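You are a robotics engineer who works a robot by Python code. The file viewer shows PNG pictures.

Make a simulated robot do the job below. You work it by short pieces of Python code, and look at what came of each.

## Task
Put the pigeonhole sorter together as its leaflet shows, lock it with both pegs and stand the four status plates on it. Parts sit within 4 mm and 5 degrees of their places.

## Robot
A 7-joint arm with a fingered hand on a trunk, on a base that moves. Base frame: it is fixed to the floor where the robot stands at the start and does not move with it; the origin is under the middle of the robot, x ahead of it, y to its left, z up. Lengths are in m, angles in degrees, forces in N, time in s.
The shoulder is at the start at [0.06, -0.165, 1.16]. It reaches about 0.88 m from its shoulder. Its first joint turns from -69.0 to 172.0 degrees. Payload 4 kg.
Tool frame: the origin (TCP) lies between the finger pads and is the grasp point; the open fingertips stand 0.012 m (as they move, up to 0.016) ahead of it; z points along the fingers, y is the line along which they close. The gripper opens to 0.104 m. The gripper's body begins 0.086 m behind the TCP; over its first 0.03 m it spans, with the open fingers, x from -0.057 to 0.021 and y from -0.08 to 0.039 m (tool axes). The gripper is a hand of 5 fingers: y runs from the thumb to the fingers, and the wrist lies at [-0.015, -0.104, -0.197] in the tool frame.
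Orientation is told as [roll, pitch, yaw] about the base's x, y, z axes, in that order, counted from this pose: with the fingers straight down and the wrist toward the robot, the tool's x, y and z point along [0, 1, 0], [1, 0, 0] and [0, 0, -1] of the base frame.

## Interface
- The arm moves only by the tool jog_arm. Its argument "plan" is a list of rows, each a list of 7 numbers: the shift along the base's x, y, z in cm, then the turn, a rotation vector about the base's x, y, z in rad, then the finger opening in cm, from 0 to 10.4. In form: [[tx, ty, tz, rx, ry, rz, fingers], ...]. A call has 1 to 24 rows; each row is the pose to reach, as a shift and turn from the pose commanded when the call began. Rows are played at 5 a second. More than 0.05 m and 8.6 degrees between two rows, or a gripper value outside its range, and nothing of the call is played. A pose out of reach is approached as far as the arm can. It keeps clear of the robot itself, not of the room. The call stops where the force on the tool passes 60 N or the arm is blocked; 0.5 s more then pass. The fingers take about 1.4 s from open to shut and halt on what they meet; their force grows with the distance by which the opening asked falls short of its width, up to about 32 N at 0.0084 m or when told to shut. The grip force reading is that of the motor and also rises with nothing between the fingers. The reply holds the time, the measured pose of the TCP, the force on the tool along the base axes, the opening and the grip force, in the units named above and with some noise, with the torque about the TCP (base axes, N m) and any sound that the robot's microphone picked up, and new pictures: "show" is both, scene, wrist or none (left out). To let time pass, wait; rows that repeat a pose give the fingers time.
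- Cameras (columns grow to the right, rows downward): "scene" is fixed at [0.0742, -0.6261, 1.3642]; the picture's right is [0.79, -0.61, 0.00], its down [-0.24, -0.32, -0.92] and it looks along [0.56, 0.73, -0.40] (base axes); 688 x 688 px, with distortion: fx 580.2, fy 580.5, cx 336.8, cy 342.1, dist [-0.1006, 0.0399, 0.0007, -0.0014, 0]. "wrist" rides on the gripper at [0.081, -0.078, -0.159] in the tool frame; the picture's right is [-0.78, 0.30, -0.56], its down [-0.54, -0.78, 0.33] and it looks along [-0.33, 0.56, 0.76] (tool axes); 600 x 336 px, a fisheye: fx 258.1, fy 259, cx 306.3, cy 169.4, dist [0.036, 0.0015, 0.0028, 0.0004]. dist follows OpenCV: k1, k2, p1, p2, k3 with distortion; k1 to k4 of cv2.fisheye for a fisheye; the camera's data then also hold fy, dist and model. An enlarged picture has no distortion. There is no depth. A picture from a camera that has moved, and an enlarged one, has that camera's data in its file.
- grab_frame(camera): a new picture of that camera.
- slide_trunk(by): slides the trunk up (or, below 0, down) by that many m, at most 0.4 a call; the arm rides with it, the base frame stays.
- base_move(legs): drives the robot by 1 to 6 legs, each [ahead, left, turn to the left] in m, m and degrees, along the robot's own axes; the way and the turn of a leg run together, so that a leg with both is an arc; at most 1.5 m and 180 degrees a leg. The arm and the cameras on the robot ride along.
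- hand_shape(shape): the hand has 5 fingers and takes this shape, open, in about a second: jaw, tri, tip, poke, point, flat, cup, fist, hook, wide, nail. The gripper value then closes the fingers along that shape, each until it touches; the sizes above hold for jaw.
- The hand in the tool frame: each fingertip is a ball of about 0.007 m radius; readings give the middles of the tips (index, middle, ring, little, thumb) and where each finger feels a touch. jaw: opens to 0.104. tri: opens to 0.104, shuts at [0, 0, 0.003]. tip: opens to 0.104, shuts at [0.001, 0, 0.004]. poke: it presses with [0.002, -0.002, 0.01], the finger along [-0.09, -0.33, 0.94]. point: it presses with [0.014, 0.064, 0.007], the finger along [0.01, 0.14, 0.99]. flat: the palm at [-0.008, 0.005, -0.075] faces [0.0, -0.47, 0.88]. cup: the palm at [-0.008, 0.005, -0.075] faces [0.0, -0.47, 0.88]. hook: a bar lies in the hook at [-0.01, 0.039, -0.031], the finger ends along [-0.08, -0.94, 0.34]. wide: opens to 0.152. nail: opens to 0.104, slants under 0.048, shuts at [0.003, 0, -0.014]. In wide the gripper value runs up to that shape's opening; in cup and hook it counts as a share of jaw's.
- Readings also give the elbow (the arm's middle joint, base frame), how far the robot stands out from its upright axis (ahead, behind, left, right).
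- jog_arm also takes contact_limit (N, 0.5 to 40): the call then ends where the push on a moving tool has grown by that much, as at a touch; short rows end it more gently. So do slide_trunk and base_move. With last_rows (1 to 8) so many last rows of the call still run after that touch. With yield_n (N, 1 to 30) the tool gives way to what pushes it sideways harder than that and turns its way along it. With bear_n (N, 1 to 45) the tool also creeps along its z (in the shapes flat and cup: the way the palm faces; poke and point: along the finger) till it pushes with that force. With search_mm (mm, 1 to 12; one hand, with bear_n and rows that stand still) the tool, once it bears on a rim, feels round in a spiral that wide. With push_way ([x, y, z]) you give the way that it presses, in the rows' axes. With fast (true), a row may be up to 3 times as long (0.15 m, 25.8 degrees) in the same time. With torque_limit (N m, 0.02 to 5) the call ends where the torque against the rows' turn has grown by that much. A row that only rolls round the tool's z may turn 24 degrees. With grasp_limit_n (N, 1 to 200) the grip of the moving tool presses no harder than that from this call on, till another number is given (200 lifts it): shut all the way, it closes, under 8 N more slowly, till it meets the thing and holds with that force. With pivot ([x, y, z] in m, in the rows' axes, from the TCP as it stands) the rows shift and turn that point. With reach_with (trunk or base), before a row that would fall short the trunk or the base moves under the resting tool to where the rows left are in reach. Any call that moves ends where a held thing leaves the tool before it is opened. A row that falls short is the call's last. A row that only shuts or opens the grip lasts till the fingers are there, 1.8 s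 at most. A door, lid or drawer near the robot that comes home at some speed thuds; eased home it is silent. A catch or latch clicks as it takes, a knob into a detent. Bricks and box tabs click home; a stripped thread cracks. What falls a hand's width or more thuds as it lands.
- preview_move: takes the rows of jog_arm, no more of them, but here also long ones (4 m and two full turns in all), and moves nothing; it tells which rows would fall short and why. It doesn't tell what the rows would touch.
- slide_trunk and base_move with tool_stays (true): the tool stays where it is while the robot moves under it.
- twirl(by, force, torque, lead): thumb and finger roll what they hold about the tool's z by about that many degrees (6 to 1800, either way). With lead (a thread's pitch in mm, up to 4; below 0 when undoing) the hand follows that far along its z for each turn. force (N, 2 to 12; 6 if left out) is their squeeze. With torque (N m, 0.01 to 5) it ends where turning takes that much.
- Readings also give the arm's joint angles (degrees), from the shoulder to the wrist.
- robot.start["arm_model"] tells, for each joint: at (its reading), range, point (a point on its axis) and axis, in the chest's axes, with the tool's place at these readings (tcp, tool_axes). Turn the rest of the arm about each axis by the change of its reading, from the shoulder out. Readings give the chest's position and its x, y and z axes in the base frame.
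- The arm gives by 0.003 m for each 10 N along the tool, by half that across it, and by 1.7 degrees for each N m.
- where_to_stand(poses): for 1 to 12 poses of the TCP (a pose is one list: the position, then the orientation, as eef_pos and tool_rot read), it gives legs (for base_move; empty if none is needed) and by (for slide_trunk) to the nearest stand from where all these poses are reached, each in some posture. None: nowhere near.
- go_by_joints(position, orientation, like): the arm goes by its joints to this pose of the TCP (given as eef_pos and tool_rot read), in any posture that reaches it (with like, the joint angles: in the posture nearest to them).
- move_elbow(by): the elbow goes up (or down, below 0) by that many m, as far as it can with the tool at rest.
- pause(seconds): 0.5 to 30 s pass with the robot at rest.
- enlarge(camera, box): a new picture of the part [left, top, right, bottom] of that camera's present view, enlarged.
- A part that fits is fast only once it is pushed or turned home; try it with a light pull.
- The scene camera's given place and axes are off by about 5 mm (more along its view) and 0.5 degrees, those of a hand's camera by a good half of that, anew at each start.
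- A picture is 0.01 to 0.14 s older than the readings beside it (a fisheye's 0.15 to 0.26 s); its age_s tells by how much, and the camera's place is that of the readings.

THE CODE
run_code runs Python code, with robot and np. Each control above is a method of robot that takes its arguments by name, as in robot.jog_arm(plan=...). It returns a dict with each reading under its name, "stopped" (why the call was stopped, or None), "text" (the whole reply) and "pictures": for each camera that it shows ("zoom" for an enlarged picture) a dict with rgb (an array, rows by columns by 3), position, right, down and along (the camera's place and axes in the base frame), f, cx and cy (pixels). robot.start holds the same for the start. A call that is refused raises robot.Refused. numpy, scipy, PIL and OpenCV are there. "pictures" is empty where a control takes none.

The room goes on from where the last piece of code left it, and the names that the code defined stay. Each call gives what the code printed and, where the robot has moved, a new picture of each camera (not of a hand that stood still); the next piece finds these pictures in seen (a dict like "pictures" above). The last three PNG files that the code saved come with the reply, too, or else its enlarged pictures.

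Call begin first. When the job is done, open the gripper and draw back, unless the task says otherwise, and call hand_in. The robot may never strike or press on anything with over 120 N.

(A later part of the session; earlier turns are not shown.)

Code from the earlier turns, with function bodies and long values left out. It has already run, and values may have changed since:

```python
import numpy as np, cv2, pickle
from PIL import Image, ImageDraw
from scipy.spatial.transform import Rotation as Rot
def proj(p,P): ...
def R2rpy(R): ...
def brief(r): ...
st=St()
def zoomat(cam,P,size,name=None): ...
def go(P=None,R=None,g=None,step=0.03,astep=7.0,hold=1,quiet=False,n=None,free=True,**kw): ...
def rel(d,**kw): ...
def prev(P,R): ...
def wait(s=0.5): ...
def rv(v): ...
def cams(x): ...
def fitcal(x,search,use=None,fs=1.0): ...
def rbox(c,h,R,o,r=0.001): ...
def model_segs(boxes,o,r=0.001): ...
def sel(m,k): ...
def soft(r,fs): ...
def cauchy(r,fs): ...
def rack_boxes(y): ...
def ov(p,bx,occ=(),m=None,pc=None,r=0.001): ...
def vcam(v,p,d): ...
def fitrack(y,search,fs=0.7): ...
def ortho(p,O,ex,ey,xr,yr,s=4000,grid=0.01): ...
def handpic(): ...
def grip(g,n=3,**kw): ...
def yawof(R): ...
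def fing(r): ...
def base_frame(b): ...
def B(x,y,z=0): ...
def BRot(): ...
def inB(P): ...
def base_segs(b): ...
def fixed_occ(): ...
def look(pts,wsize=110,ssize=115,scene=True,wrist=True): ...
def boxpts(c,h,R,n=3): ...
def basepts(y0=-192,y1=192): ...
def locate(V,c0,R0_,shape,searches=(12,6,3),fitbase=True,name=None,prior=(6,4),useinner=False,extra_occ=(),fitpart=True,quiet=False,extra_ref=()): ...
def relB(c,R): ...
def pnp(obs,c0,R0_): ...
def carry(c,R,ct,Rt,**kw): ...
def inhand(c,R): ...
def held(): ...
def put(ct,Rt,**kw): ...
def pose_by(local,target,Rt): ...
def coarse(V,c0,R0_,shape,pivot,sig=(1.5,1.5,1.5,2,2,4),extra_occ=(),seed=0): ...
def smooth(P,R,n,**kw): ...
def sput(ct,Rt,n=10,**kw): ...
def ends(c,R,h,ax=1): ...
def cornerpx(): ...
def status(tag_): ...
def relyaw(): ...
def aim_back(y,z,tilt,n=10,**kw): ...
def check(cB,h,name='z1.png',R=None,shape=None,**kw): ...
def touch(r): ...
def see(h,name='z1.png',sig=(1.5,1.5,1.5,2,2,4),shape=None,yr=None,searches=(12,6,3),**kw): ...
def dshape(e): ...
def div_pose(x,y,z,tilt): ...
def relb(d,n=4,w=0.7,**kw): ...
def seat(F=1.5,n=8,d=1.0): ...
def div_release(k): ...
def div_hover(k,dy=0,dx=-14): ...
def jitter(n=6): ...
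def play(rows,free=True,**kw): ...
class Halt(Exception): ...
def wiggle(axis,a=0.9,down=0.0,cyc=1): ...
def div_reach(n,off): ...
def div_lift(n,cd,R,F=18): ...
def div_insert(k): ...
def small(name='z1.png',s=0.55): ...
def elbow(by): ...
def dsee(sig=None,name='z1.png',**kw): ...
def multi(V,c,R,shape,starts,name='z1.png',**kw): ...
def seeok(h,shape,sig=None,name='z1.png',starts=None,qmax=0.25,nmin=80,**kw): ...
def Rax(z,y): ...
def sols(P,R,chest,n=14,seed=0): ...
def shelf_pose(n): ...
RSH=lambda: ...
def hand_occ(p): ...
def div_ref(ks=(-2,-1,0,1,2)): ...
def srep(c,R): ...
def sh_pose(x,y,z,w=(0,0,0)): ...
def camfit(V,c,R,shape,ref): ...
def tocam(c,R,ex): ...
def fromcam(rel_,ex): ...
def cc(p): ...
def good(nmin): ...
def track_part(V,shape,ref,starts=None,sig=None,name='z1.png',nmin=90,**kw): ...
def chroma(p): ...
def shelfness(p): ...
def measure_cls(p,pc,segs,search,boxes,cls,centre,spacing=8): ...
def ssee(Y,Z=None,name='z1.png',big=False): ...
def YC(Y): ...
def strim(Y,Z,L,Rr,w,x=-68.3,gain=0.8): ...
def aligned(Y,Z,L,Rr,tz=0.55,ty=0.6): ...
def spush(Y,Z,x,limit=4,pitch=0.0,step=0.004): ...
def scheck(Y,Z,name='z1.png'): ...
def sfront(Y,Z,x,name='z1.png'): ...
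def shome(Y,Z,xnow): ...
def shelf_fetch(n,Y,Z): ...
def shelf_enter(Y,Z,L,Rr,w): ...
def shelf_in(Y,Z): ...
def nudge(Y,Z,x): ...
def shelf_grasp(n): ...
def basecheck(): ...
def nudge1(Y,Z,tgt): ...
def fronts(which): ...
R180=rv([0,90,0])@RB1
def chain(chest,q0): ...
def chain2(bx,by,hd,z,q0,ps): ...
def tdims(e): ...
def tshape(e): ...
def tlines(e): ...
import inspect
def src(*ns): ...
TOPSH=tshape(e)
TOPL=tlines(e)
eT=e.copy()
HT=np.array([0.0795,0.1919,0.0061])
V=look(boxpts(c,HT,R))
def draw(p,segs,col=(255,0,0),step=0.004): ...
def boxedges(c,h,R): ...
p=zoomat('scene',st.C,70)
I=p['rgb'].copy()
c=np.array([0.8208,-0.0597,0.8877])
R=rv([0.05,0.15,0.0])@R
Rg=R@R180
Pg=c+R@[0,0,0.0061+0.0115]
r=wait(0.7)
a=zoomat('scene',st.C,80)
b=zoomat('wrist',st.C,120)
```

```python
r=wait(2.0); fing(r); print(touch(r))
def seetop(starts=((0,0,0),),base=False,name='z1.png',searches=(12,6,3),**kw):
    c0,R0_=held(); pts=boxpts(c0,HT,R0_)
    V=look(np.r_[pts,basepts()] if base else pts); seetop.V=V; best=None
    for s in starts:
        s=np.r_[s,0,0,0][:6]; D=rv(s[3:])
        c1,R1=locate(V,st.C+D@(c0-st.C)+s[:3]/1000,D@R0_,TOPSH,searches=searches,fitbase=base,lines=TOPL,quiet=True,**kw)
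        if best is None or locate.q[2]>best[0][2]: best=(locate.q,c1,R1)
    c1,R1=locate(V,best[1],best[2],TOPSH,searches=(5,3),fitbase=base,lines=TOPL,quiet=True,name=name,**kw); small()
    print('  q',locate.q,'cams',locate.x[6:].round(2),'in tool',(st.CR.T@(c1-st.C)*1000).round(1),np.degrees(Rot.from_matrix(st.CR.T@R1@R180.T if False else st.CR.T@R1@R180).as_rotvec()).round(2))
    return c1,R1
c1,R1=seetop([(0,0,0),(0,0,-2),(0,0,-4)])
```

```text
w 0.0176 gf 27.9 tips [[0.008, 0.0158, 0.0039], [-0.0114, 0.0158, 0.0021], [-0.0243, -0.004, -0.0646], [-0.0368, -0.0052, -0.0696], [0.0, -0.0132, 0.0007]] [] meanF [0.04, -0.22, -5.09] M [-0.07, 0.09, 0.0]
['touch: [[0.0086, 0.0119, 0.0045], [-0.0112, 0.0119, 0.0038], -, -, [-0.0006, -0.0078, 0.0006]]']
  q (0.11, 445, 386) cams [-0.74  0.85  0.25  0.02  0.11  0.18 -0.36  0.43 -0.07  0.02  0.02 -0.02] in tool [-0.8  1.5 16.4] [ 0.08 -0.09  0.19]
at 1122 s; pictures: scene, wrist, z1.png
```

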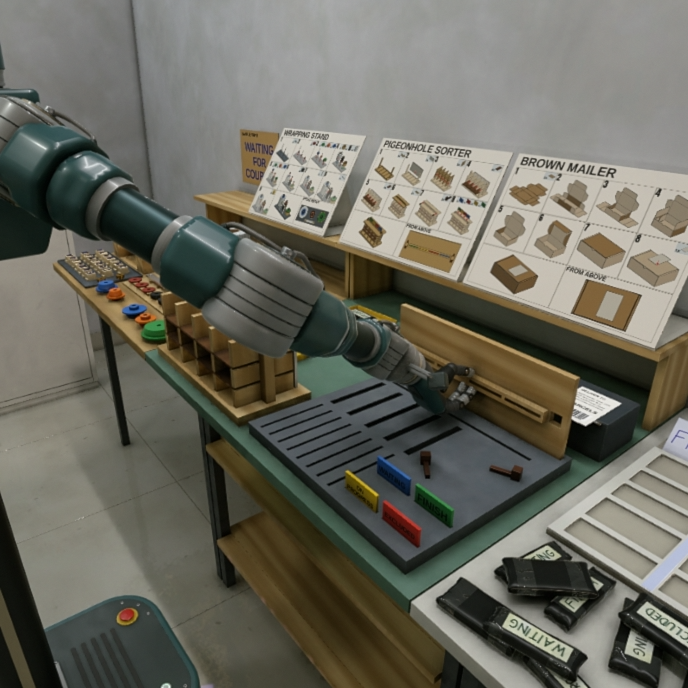

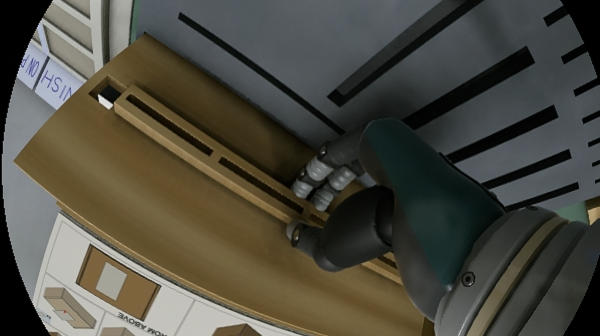

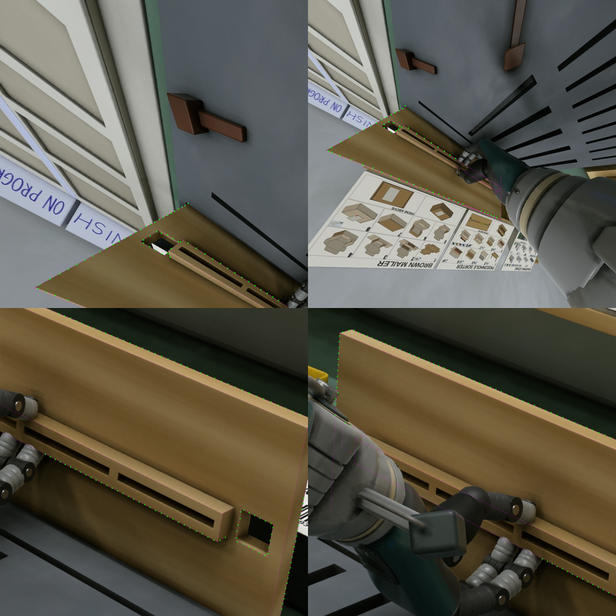

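```python
inhand(c1,R1)
r=grip(0.0,n=3,grasp_limit_n=20)
for i in range(4):
    r=wait(1.0); fing(r); print(touch(r))
c1,R1=seetop()
```

```text
w 0.0188 gf 20.4 tips [[0.0085, 0.0175, 0.0031], [-0.0083, 0.0158, 0.0024], [-0.0243, -0.004, -0.0646], [-0.0368, -0.0052, -0.0696], [-0.0001, -0.0123, 0.0016]] [] meanF [0.13, -0.12, -5.18] M [0.01, 0.03, -0.04]
['touch: [[0.0082, 0.0118, 0.0036], [-0.0084, 0.0117, 0.0031], -, -, [-0.0006, -0.0074, 0.0029]]']
  w 0.0188 gf 19.9 tips [[0.0085, 0.0175, 0.0031], [-0.0083, 0.0158, 0.0024], [-0.0243, -0.004, -0.0646], [-0.0368, -0.0052, -0.0696], [-0.0001, -0.0123, 0.0016]] [] meanF [0.41, -0.11, -5.34] M [0.02, 0.07, 0.04]
['touch: [[0.0084, 0.0115, 0.0035], [-0.0076, 0.0114, 0.0036], -, -, [0.0005, -0.0081, 0.0019]]']
  w 0.0185 gf 20.0 tips [[0.0085, 0.0175, 0.0031], [-0.0077, 0.0161, 0.0036], [-0.0243, -0.004, -0.0646], [-0.0368, -0.0052, -0.0696], [-0.0001, -0.0123, 0.0016]] [] meanF [0.22, 0.01, -5.04] M [-0.02, 0.09, 0.01]
['touch: [[0.0081, 0.0136, 0.0044], [-0.0079, 0.0119, 0.0028], -, -, [0.0002, -0.0079, 0.0021]]']
  w 0.0185 gf 19.7 tips [[0.0085, 0.0175, 0.0031], [-0.0077, 0.0161, 0.0036], [-0.0243, -0.004, -0.0646], [-0.0368, -0.0052, -0.0696], [-0.0001, -0.0123, 0.0016]] [] meanF [0.22, -0.18, -5.06] M [0.01, 0.05, -0.01]
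['touch: [[0.008, 0.0136, 0.0038], [-0.0083, 0.0122, 0.0032], -, -, [-0.0006, -0.0078, 0.002]]']
  q (0.11, 418, 363) cams [-1.87 -0.09  0.66 -0.06  0.16  0.12 -0.95  0.02  0.09 -0.01  0.06 -0.01] in tool [-1.3  1.1 15.9] [-0.78 -0.07 -0.49]
at 1127 s; pictures: scene, wrist, z1.png
```

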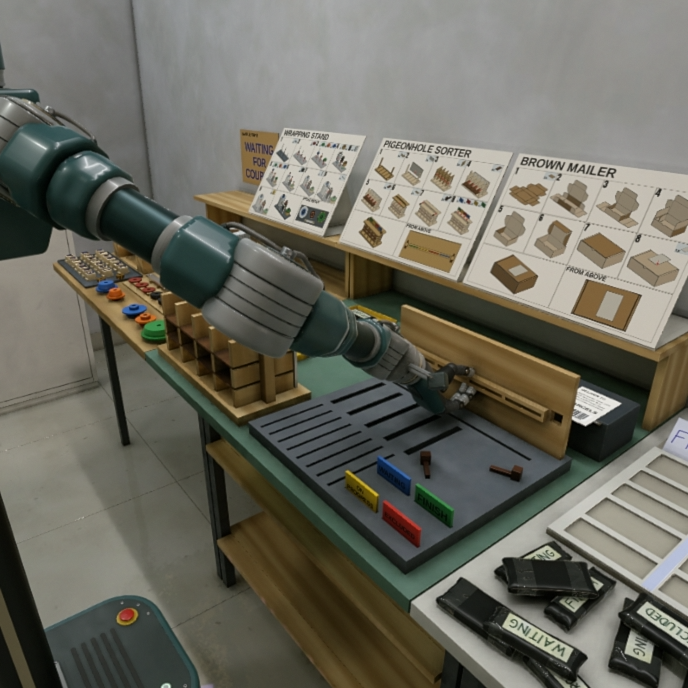

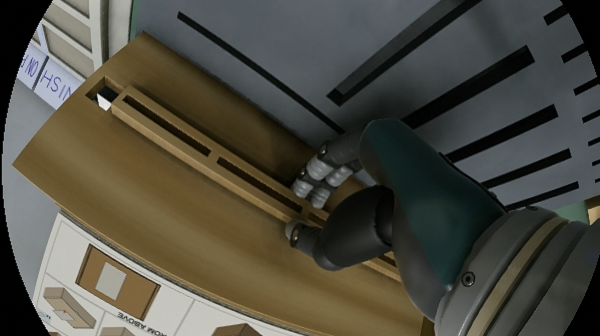

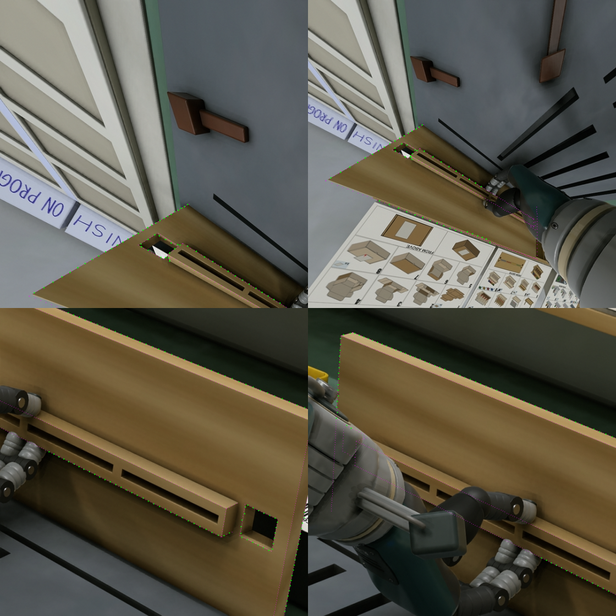

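```python
inhand(c1,R1)
r=rel([0,0,0.022],step=0.002,free=False,quiet=True); r=wait(0.6); fing(r); print(touch(r))
assert -6.5<r['mean force'][2]<-4
P1=np.array([0.775,-0.059,0.93]); 
r=smooth(P1,st.CR,10); fing(r)
Rh=rv([0,0,-0.59])@R180; Rmid=rv([0,45,0])@st.CR
print(prev([0.745,-0.059,0.935],Rmid)); print(prev([0.715,-0.059,0.93],Rh))
r=smooth([0.745,-0.059,0.935],Rmid,16); brief(r); fing(r); print(touch(r), r['elbow'])
```

```text
w 0.0192 gf 20.1 tips [[0.0076, 0.0174, 0.0038], [-0.0097, 0.0156, 0.0028], [-0.0243, -0.004, -0.0646], [-0.0368, -0.0052, -0.0696], [0.0009, -0.013, 0.0021]] [] meanF [-0.19, 0.01, -4.98] M [0.01, 0.12, 0.01]
['touch: [[0.0074, 0.0141, 0.0048], [-0.0106, 0.0123, 0.0037], -, -, [-0.0001, -0.0085, 0.0023]]']
  w 0.0188 gf 19.7 tips [[0.008, 0.0175, 0.0037], [-0.0097, 0.0156, 0.0028], [-0.0243, -0.004, -0.0646], [-0.0368, -0.0052, -0.0696], [-0.0011, -0.0138, 0.0026]] [] meanF None M [0.0, 0.07, -0.01]
every row is in reach
would fall short: row 11, 12 (row 11: joint 7 at its end (1 is at the shoulder); short by 0.004 m and 6.0 degrees; the last pose is in reach with the trunk moved by -0.05 m; with reach_with the robot looks for a place from which the rows are in reach)
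t 1135.9 P [0.7432, -0.058, 0.9344] rpy [1.1, 45.0, 180.1] F [-0.6, -0.3, -5.7] M [0.01, 0.08, -0.01] w 0.019 gf 19.5 q [77.9, 58.2, -97.1, 81.1, 81.4, -64.9, -153.3]   
  w 0.019 gf 19.5 tips [[0.008, 0.0175, 0.0037], [-0.0097, 0.0156, 0.0028], [-0.0243, -0.004, -0.0646], [-0.0368, -0.0052, -0.0696], [-0.0011, -0.0138, 0.0026]] [] meanF None M [0.01, 0.08, -0.01]
['touch: [[0.0078, 0.0122, 0.0047], [-0.0096, 0.0119, 0.0025], -, -, [-0.001, -0.0086, 0.0025]]'] [0.3898, -0.1382, 1.252]
at 1136 s; pictures: scene, wrist
```

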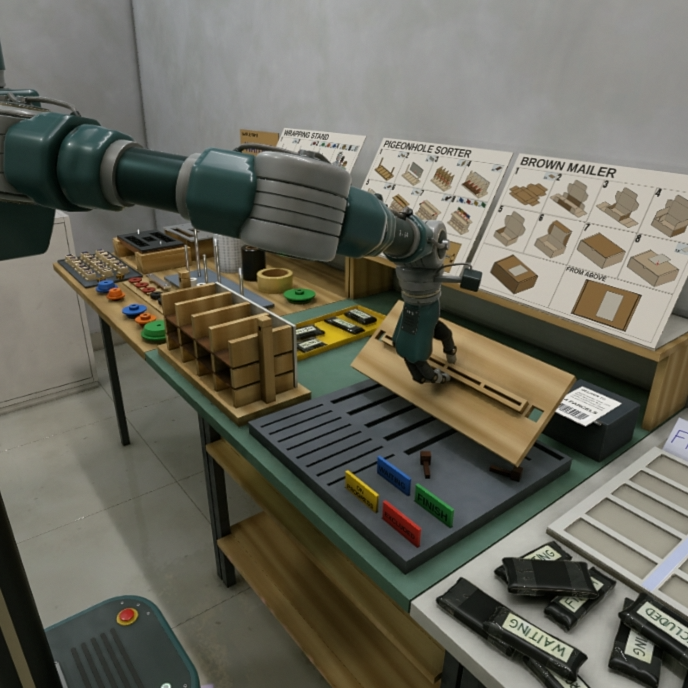

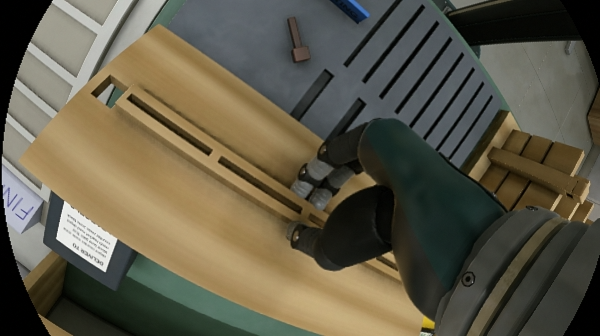

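```python
for P in([0.70,-0.059,0.95],[0.68,-0.02,1.0],[0.66,0.0,1.04],[0.66,0.05,1.05],[0.62,0.1,1.05],[0.56,0.366,1.06]):
    print(P,prev(P,Rh))
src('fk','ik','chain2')
```

```text
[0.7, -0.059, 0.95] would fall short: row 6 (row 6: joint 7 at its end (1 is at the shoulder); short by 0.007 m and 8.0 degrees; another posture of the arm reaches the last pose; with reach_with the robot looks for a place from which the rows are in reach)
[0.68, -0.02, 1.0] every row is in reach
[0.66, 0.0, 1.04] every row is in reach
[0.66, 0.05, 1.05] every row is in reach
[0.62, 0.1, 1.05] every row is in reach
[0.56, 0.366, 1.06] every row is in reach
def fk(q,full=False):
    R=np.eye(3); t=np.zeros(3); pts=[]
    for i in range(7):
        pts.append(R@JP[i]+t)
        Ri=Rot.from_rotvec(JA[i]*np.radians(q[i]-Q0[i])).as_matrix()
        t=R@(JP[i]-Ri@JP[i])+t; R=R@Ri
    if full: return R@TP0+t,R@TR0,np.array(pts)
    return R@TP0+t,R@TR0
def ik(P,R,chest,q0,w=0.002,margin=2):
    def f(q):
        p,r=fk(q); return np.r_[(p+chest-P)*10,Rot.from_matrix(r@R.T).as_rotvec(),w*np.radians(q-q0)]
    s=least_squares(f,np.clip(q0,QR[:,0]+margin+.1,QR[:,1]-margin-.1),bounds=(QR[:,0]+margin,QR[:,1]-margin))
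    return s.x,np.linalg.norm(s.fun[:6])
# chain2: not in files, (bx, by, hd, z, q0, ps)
at 1136 s; pictures: scene, wrist
```

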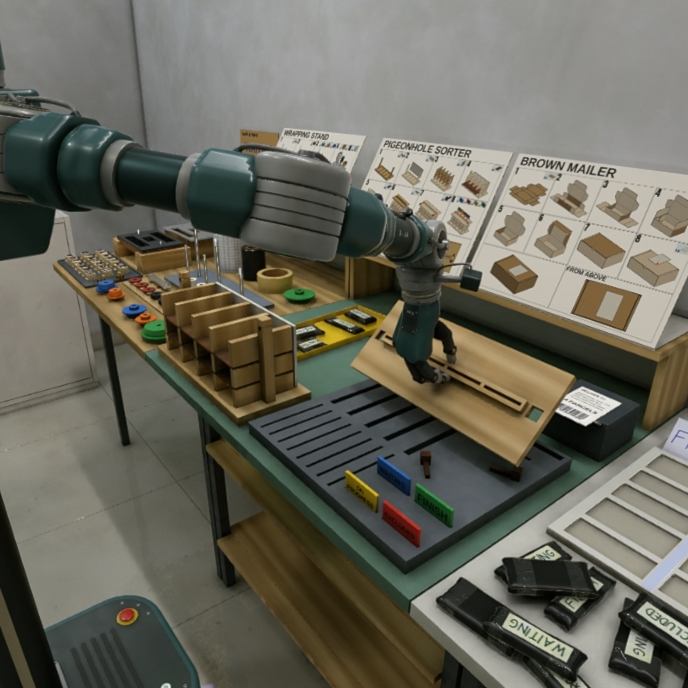

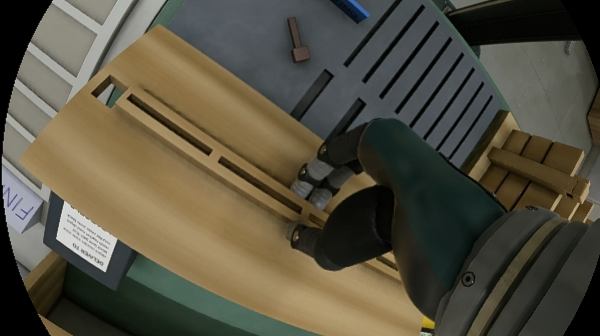

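```python
R70=rv([0,-18,0])@Rh
print(prev([0.69,-0.045,1.035],R70))
r=smooth([0.69,-0.045,1.035],R70,18); brief(r); print(touch(r))
print(prev([0.65,0.03,1.05],Rh))
r=smooth([0.65,0.03,1.05],Rh,14); r=wait(1.0); brief(r); fing(r); print(touch(r))
c1,R1=seetop([(0,0,0),(0,0,0,0,2,0),(0,0,0,0,-2,0)])
```

```text
every row is in reach
t 1140.0 P [0.69, -0.0452, 1.0357] rpy [-0.3, 18.2, 179.4] F [-0.5, 0.6, -4.9] M [-0.04, 0.04, -0.03] w 0.0186 gf 19.8 q [89.5, 53.1, -95.7, 74.0, 98.3, -101.3, -158.0]   
['touch: [[0.008, 0.0126, 0.0031], [-0.0106, 0.0123, 0.0029], -, -, [-0.0009, -0.008, 0.0012]]']
every row is in reach
t 1144.2 P [0.6511, 0.0295, 1.0498] rpy [0.1, 0.1, 179.2] F [0.1, -0.1, -4.9] M [0.01, -0.01, 0.03] w 0.0186 gf 19.7 q [88.9, 43.2, -98.5, 70.5, 110.1, -113.3, -149.2]   
  w 0.0186 gf 19.7 tips [[0.007, 0.0159, 0.004], [-0.0102, 0.0163, 0.0026], [-0.0243, -0.004, -0.0646], [-0.0368, -0.0052, -0.0696], [-0.0009, -0.0132, 0.002]] [] meanF [-0.16, 0.01, -5.18] M [0.01, -0.01, 0.03]
['touch: [[0.0064, 0.0115, 0.0041], [-0.0107, 0.012, 0.0033], -, -, [-0.0015, -0.0082, 0.0018]]']
  q (0.3, 334, 207) cams [-1.06 -0.33  0.18 -0.03  0.21  0.09 -0.25 -0.42  0.23 -0.02  0.01 -0.01] in tool [-3.8  1.4 15. ] [ 1.34 -0.56  0.21]
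at 1144 s; pictures: scene, wrist, z1.png
```

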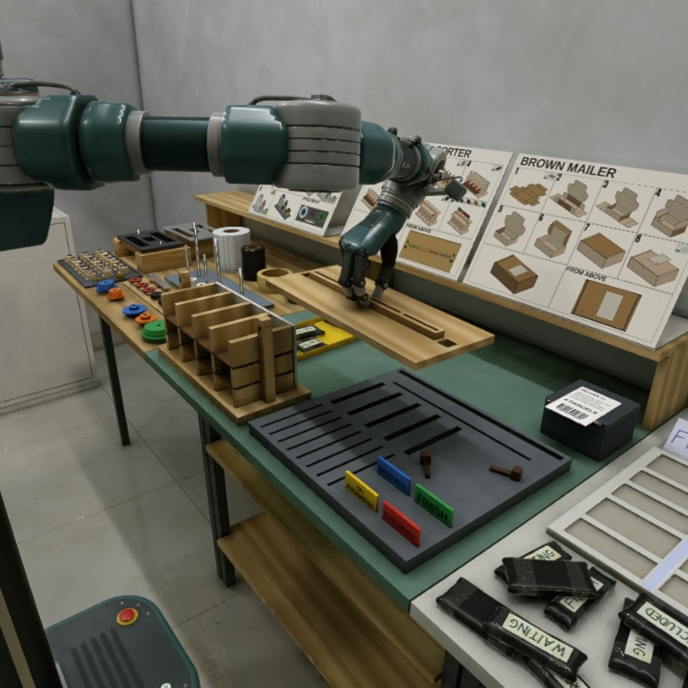

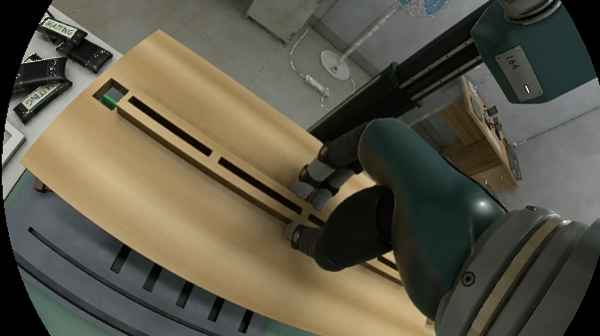

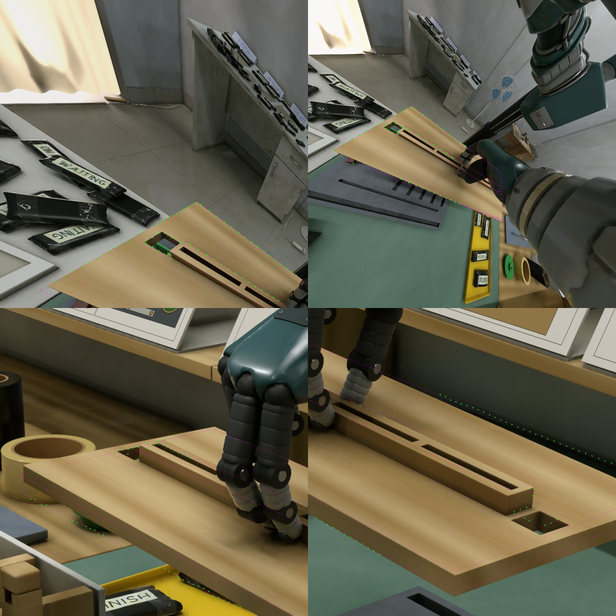

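```python
def toppts(c,R):
    L=[(x,y,0.006) for x in(-0.079,0,0.079) for y in(-0.19,-0.172,-0.12,-0.06,0.06,0.12,0.172,0.19)]
    return np.array(L)@R.T+c
c0,R0_=held()
V=look(toppts(c0,R0_),wsize=90,ssize=100); print([len(v['tiles']) for v in V])
c1,R1=coarse(V,c0,R0_,TOPSH,st.C,(2,2,2,3,3,3)); print(coarse.q,(st.CR.T@(c1-st.C)*1000).round(1),np.degrees(Rot.from_matrix(st.CR.T@R1@R180).as_rotvec()).round(2))
c1,R1=locate(V,c1,R1,tshape,searches=(12,6,3),fitbase=False,lines=tlines,npar=9,name='z1.png')
print(locate.q,tdims(locate.x[-9:]),(st.CR.T@(c1-st.C)*1000).round(1),np.degrees(Rot.from_matrix(st.CR.T@R1@R180).as_rotvec()).round(2))
```

```text
[9, 3]
0.8138007510980555 [-2.1  1.3 14.3] [-0.24 -1.91  1.37]
  fit [('wrist', 277, 0.09, 0, 0), ('scene', 280, 0.12, 0, 0)] sd [0.85 1.02 0.78 0.06 0.07 0.08] cams [-0.65 -0.11  0.18 -0.22  0.28  0.35 -0.14 -0.29  0.08 -0.01 -0.02 -0.02 -1.41 -1.33  1.15 -0.04  1.19 -0.02 -0.37  1.63  0.16]
(0.11, 557, 503) [ 78.5873  78.6716 193.2515   5.9606 173.5869  10.6836   9.6294 158.3326  12.1628] [-2.6  1.7 15. ] [-0.28 -1.73  0.9 ]
at 1144 s; pictures: z1.png
```

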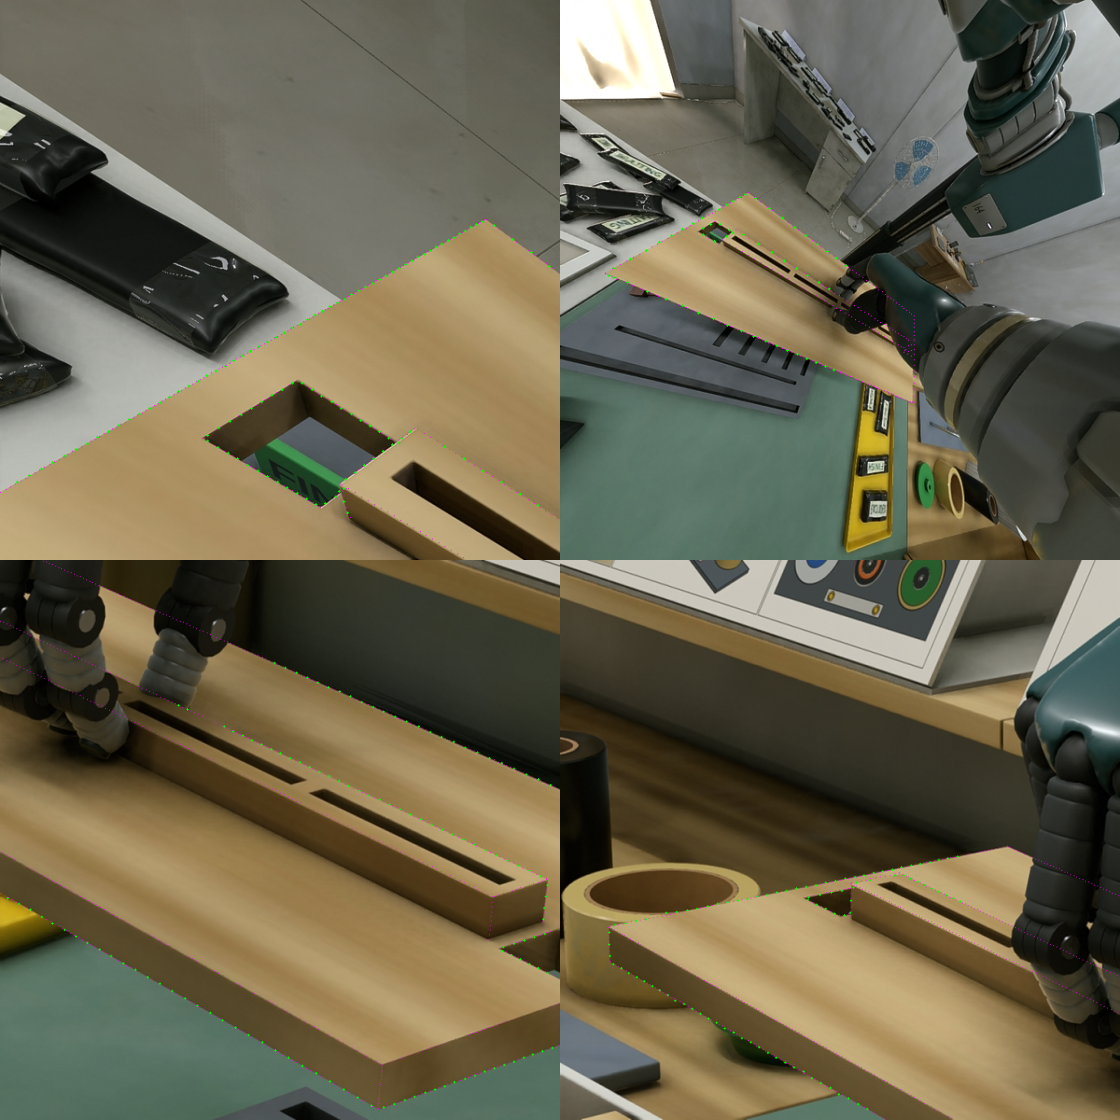

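```python
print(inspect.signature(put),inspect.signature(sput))
eT=eT.copy(); eT[0]=-1.2; eT[1]=-1.2; print(tdims(eT)); TOPSH=tshape(eT); TOPL=tlines(eT); HT=np.array([0.0788,0.192,0.006])
inhand(c1,R1)
def tool_for(ct,Rt):
    Rn=Rt@st.hR.T; return ct-Rn@st.hc,Rn
cchk,Rchk=held(); Pn,Rn=tool_for(cchk,Rchk); print((Pn-st.C).round(5),np.abs(Rn-st.CR).max())
Pn,Rn=tool_for(B(-4,0,210),BRot()); print(Pn,R2rpy(Rn),prev(Pn,Rn))
```

```text
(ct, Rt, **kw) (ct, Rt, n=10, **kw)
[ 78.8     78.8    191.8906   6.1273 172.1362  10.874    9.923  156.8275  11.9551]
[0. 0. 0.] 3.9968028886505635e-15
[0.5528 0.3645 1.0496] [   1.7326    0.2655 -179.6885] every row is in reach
at 1144 s; pictures: scene, wrist
```

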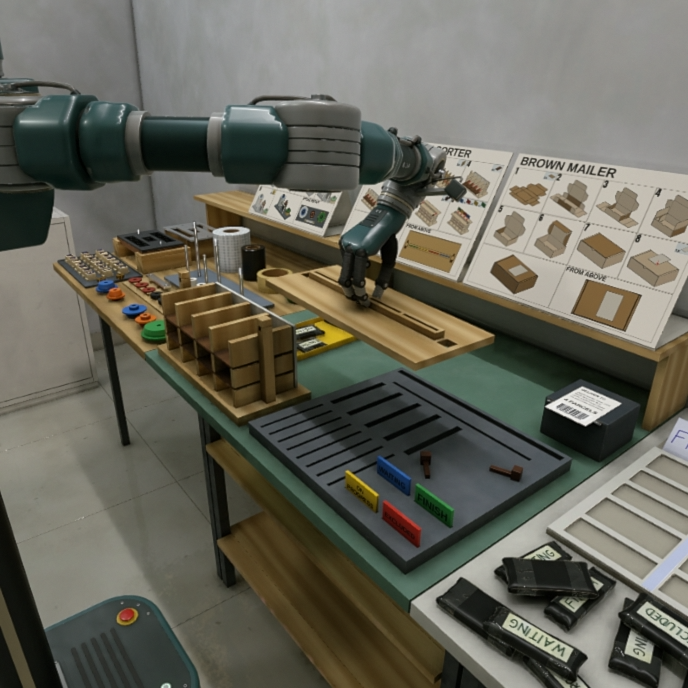

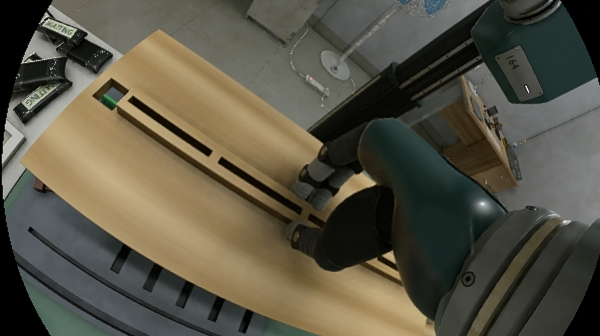

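```python
Pm=(st.C+Pn)/2
r=smooth(Pn,Rn,24); r=wait(1.0); brief(r); fing(r); print(touch(r),r['elbow'])
POSTS=[(B(-4,s*172.4,76),np.array([0.010,0.010,0.076]),BRot()) for s in(-1,1)]
def seetop(sig=(1.5,1.5,1.5,1.5,1.5,1.5),name='z1.png',searches=(9,5,3),**kw):
    c0,R0_=held(); V=look(np.r_[toppts(c0,R0_),basepts()],wsize=90,ssize=100); seetop.V=V
    if sig is not None: c0,R0_=coarse(V,c0,R0_,TOPSH,st.C,sig)
    c1,R1=locate(V,c0,R0_,TOPSH,searches=searches,fitbase=True,lines=TOPL,quiet=True,name=name,**kw)
    print('  q',locate.q,'cams',locate.x[6:].round(2),'in tool',(st.CR.T@(c1-st.C)*1000).round(1),np.degrees(Rot.from_matrix(st.CR.T@R1@R180).as_rotvec()).round(2))
    print('  top',relB(c1,R1),'holes(underside) R',inB(c1+R1@[0,-0.1722,-0.006]).round(1),'L',inB(c1+R1@[0,0.1722,-0.006]).round(1))
    return c1,R1
c1,R1=seetop()
```

```text
t 1150.2 P [0.5529, 0.3647, 1.0512] rpy [1.4, 0.2, -179.4] F [-0.7, -0.4, -5.3] M [-0.02, -0.02, 0.01] w 0.0178 gf 19.9 q [88.1, 11.1, -97.8, 82.7, 123.2, -95.1, -108.8]   
  w 0.0178 gf 19.9 tips [[0.007, 0.0159, 0.004], [-0.0088, 0.0161, 0.0031], [-0.0243, -0.004, -0.0646], [-0.0368, -0.0052, -0.0696], [-0.0008, -0.0142, 0.0028]] [] meanF [0.21, 0.13, -5.31] M [-0.02, -0.02, 0.01]
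['touch: [[0.0082, 0.0123, 0.0042], [-0.0088, 0.0108, 0.0027], -, -, [-0.0001, -0.0089, 0.0023]]'] [0.5355, 0.0897, 1.296]
  q (0.15, 483, 405) cams [-0.05 -0.38  0.27  0.02  0.17  0.03 -0.1  -0.15  0.01  0.01  0.   -0.02] in tool [-1.7  0.9 16.6] [-0.25 -1.28  1.55]
  top (array([ -3.24,  -0.69, 209.3 ]), array([-0.33, -0.01, -0.55])) holes(underside) R [  -4.9 -172.9  204.3] L [ -1.6 171.5 202.3]
at 1150 s; pictures: scene, wrist, z1.png
```

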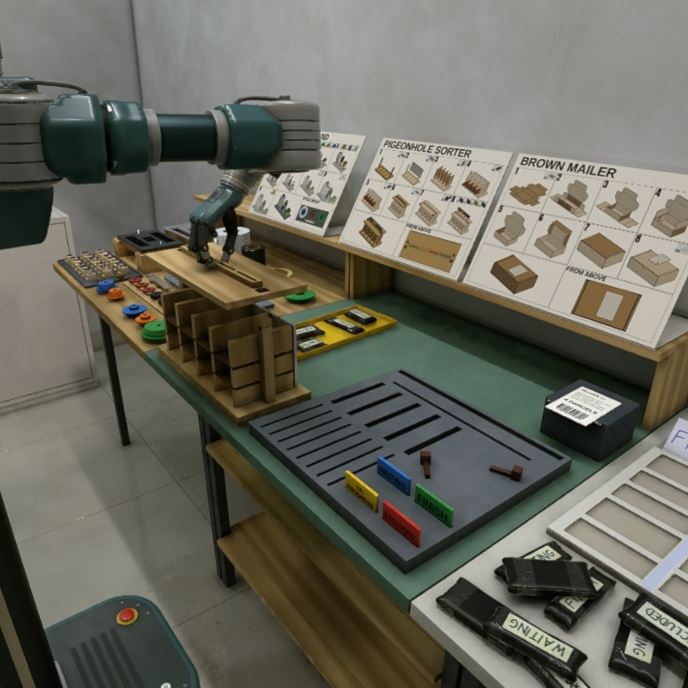

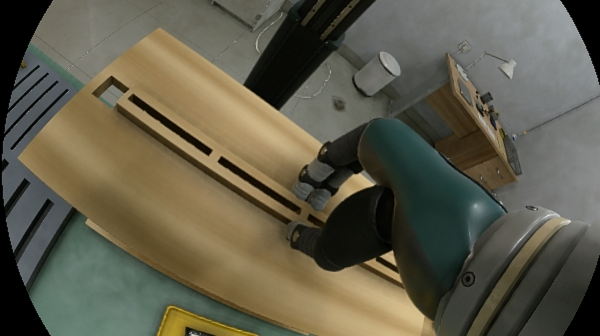

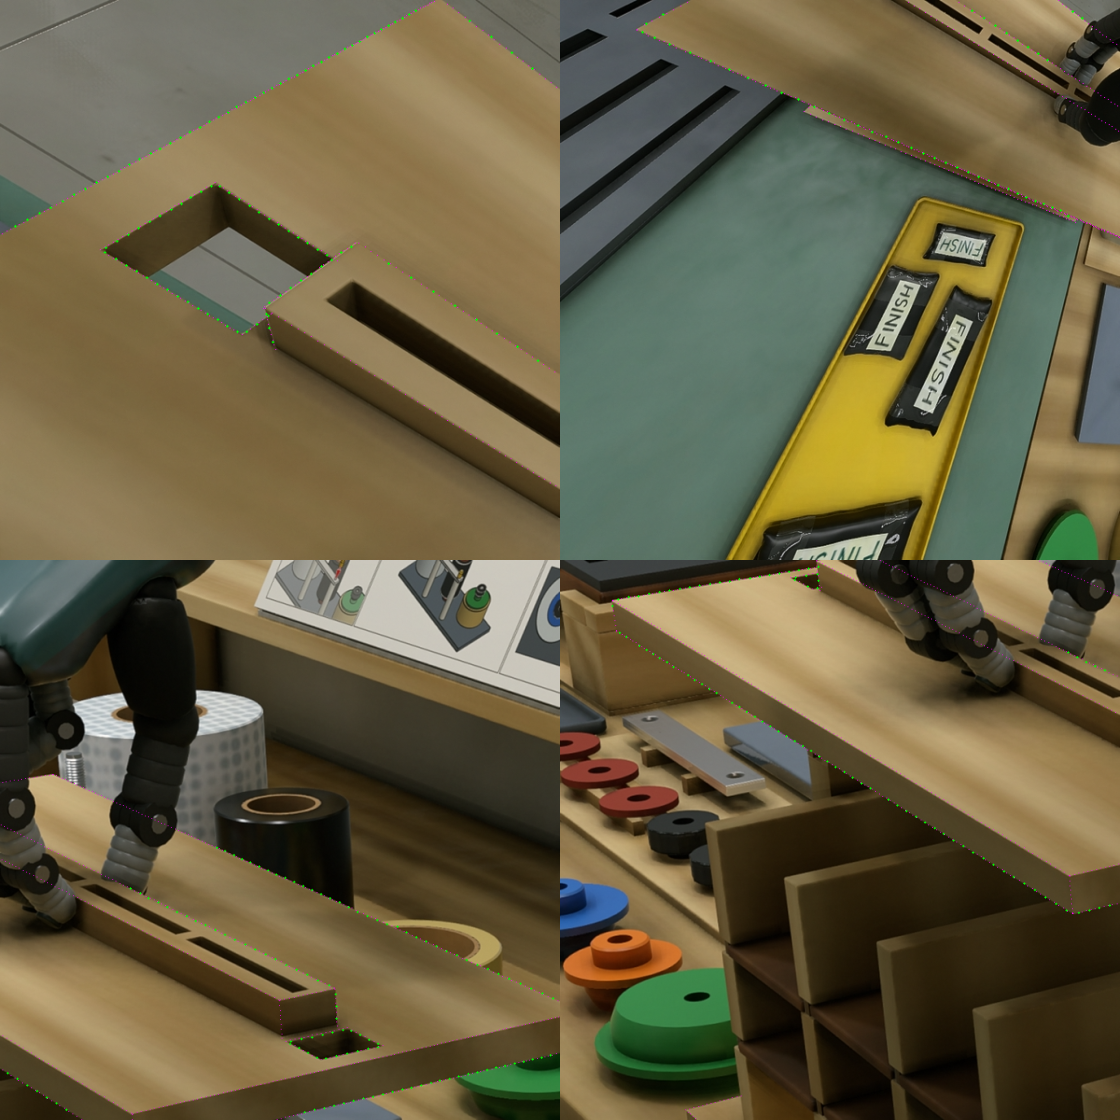

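```python
inhand(c1,R1)
Pn,Rn=tool_for(B(-4,0,177),BRot()); r=smooth(Pn,Rn,10); r=wait(1.0); fing(r)
c1,R1=seetop(sig=None,name=None); inhand(c1,R1)
def postviews(Z=160):
    ims=[]
    for cam,P,s in [('scene',B(-4,-172.4,Z),60),('scene',B(-4,172.4,Z),50),('wrist',B(-4,-172.4,Z+5),60)]:
        p=zoomat(cam,P,s); E=[]
        for sgn in(-1,1): E+=boxedges(B(-4,sgn*172.4,158),np.array([0.00925,0.00925,0.006]),BRot())
        ims.append(cv2.resize(p['rgb'],(600,600),interpolation=cv2.INTER_AREA))
    Image.fromarray(np.hstack(ims)).save('z1.png')
postviews()
```

```text
w 0.0178 gf 20.3 tips [[0.007, 0.0159, 0.004], [-0.0088, 0.0161, 0.0031], [-0.0243, -0.004, -0.0646], [-0.0368, -0.0052, -0.0696], [-0.0008, -0.0142, 0.0028]] [] meanF [-0.03, -0.12, -5.05] M [-0.04, -0.02, -0.02]
  q (0.15, 568, 483) cams [ 0.08 -0.57  0.36  0.02  0.13 -0.   -0.45 -0.31  0.13  0.01 -0.01 -0.02] in tool [-1.3  1.4 17. ] [-0.18 -1.    1.66]
  top (array([ -4.36,  -0.48, 176.85]), array([-0.36, -0.04, -0.1 ])) holes(underside) R [  -4.7 -172.7  171.9] L [ -4.  171.7 169.8]
at 1154 s; pictures: scene, wrist, z1.png
```

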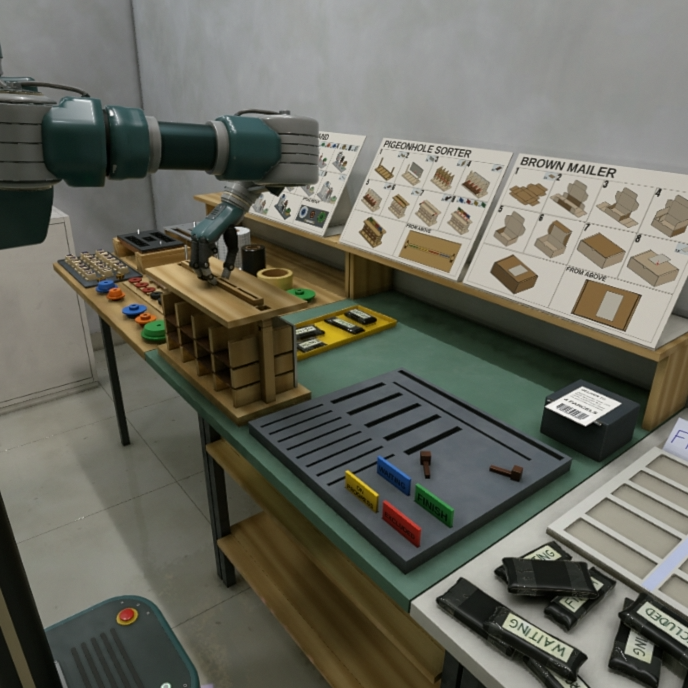

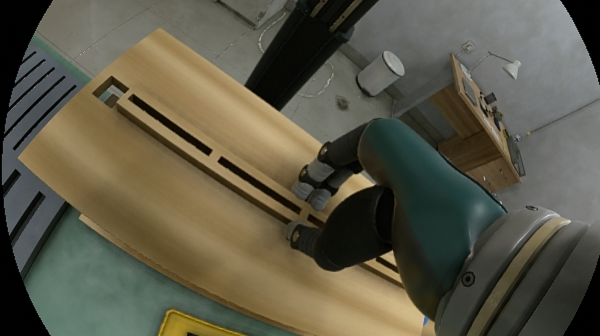

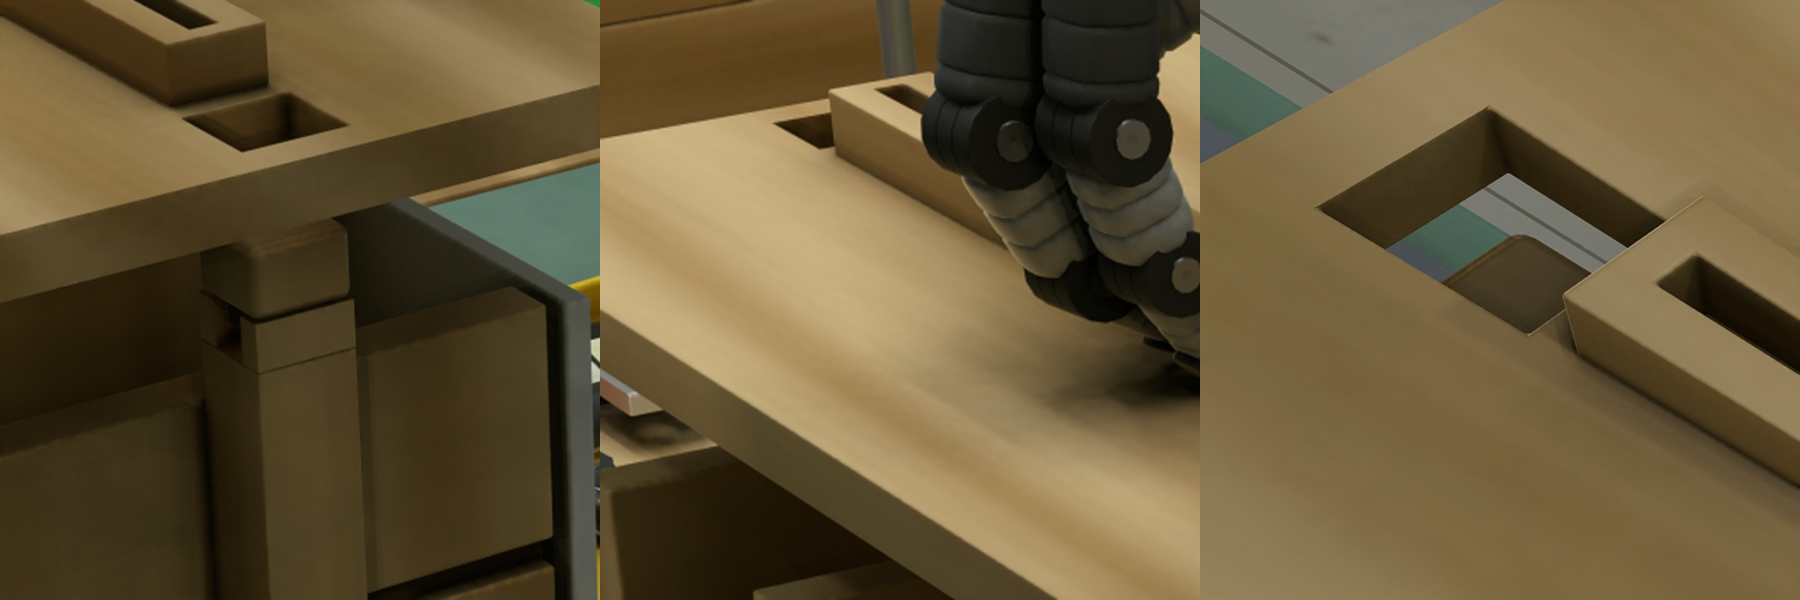

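```python
Pn,Rn=tool_for(B(-4,0,176),BRot()@rv([1.0,0,0])); r=smooth(Pn,Rn,6,free=False); r=wait(0.8); fing(r)
c1,R1=seetop(sig=None,name=None); inhand(c1,R1)
def cap_overlay(c1,R1,Z=160):
    ims=[]
    for k,(cam,P,s) in enumerate([('scene',B(-4,-172.4,Z),50),('wrist',B(-4,-172.4,Z+5),50)]):
        p=zoomat(cam,P,s); E=boxedges(B(-4,-172.4,158),np.array([0.010,0.010,0.006]),BRot())
        E+=[(a@R1.T+c1,b@R1.T+c1) for a,b in np.array(TOPL)]
        pc={**p,**locate.cams[1-k],'fixed':True}
        ims.append(cv2.resize(draw(pc,E,step=0.0015),(600,600),interpolation=cv2.INTER_AREA))
    Image.fromarray(np.hstack(ims)).save('z1.png')
cap_overlay(c1,R1)
```

```text
w 0.0179 gf 20.0 tips [[0.007, 0.0159, 0.004], [-0.0083, 0.0157, 0.0032], [-0.0243, -0.004, -0.0646], [-0.0368, -0.0052, -0.0696], [0.0001, -0.0129, 0.002]] [] meanF [0.06, -0.19, -4.87] M [0.03, 0.01, 0.0]
  q (0.21, 578, 486) cams [-0.53 -0.45 -0.25  0.08  0.11  0.18 -0.5  -0.15  0.13  0.   -0.01 -0.  ] in tool [-0.8  1.4 17.3] [-0.23 -1.14  2.26]
  top (array([ -4.03,  -0.57, 175.76]), array([ 1.13,  0.06, -0.59])) holes(underside) R [  -5.8 -172.6  166.4] L [ -2.3 171.7 173.2]
at 1156 s; pictures: scene, wrist, z1.png
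```

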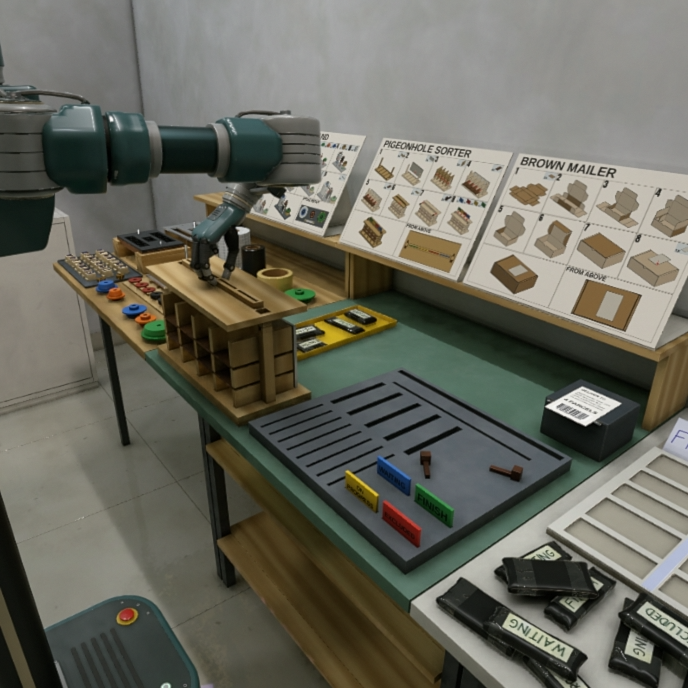

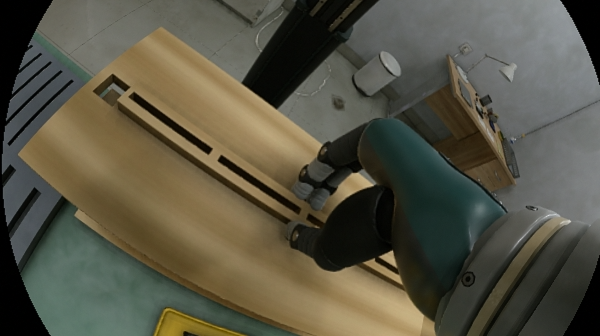

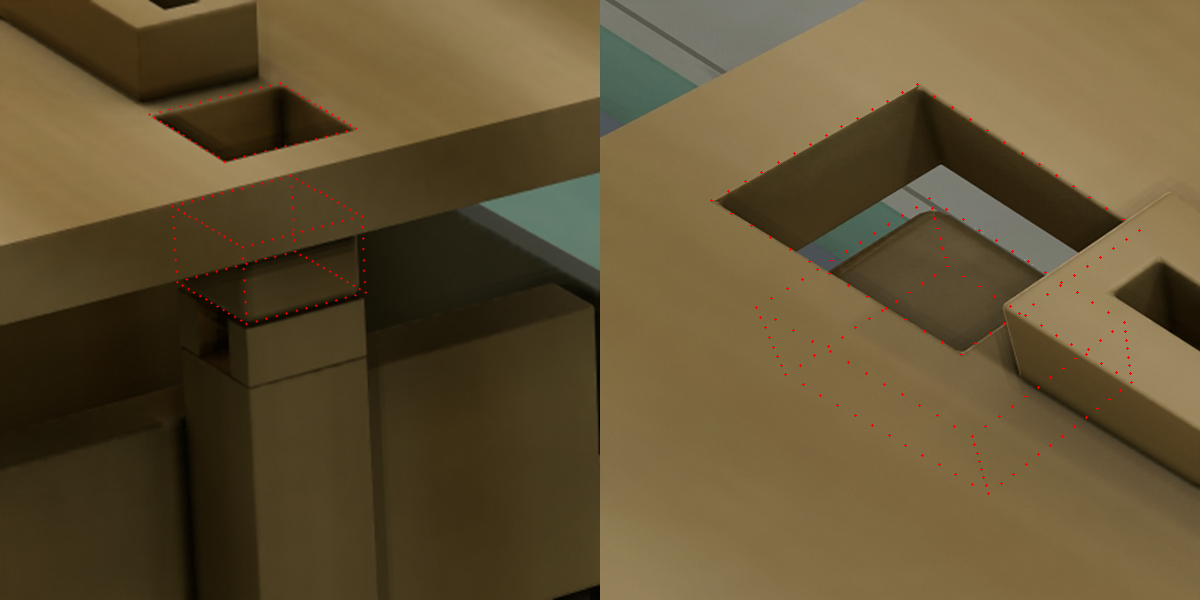

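```python
def aimtop(Z,tilt,tol=0.5,tries=3):
    for i in range(tries):
        Pn,Rn=tool_for(B(-4,0,Z),BRot()@rv([tilt,0,0])); r=smooth(Pn,Rn,4,free=False); r=wait(0.6)
        c1,R1=seetop(sig=None,name=None); inhand(c1,R1)
        a,b=inB(c1+R1@[0,-0.1722,-0.006]),inB(c1+R1@[0,0.1722,-0.006])
        if abs(a[0]+4)<tol and abs(b[0]+4)<tol*1.5 and abs(a[1]+b[1])/2<tol: return c1,R1,True
    return c1,R1,False
c1,R1,ok=aimtop(175.5,1.1); print(ok)
if ok:
    r=relb([0,0,-5.0],n=8); fing(r); c1,R1=seetop(sig=None,name=None)
cap_overlay(c1,R1)
```

```text
q (0.2, 524, 432) cams [ 0.33  0.18  0.8   0.03  0.13 -0.    0.24 -0.02 -0.1  -0.01  0.02  0.  ] in tool [-1.8  0.8 16.8] [ 0.12 -1.03  2.02]
  top (array([ -3.44,   1.02, 175.94]), array([ 1.  , -0.36,  0.24])) holes(underside) R [  -2.7 -171.   167. ] L [ -4.1 173.3 172.9]
  q (0.14, 519, 459) cams [ 0.    0.01  0.94  0.08  0.    0.21 -0.12 -0.13 -0.07  0.    0.   -0.01] in tool [-1.5  0.5 16.2] [ 0.05 -1.28  1.83]
  top (array([ -3.65,  -0.24, 176.12]), array([1.35, 0.08, 0.19])) holes(underside) R [  -3.1 -172.3  166.1] L [ -4.2 172.  174.2]
  q (0.19, 518, 431) cams [ 0.02 -0.04  0.27  0.04  0.12  0.    0.1  -0.1  -0.27 -0.    0.01 -0.  ] in tool [ 0.  2. 16.] [ 0.11 -1.13  1.81]
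  top (array([ -5.48,  -1.59, 175.69]), array([ 0.95, -0.06,  0.02])) holes(underside) R [  -5.4 -173.7  166.8] L [ -5.5 170.7 172.5]
False
at 1161 s; pictures: scene, wrist, z1.png
```

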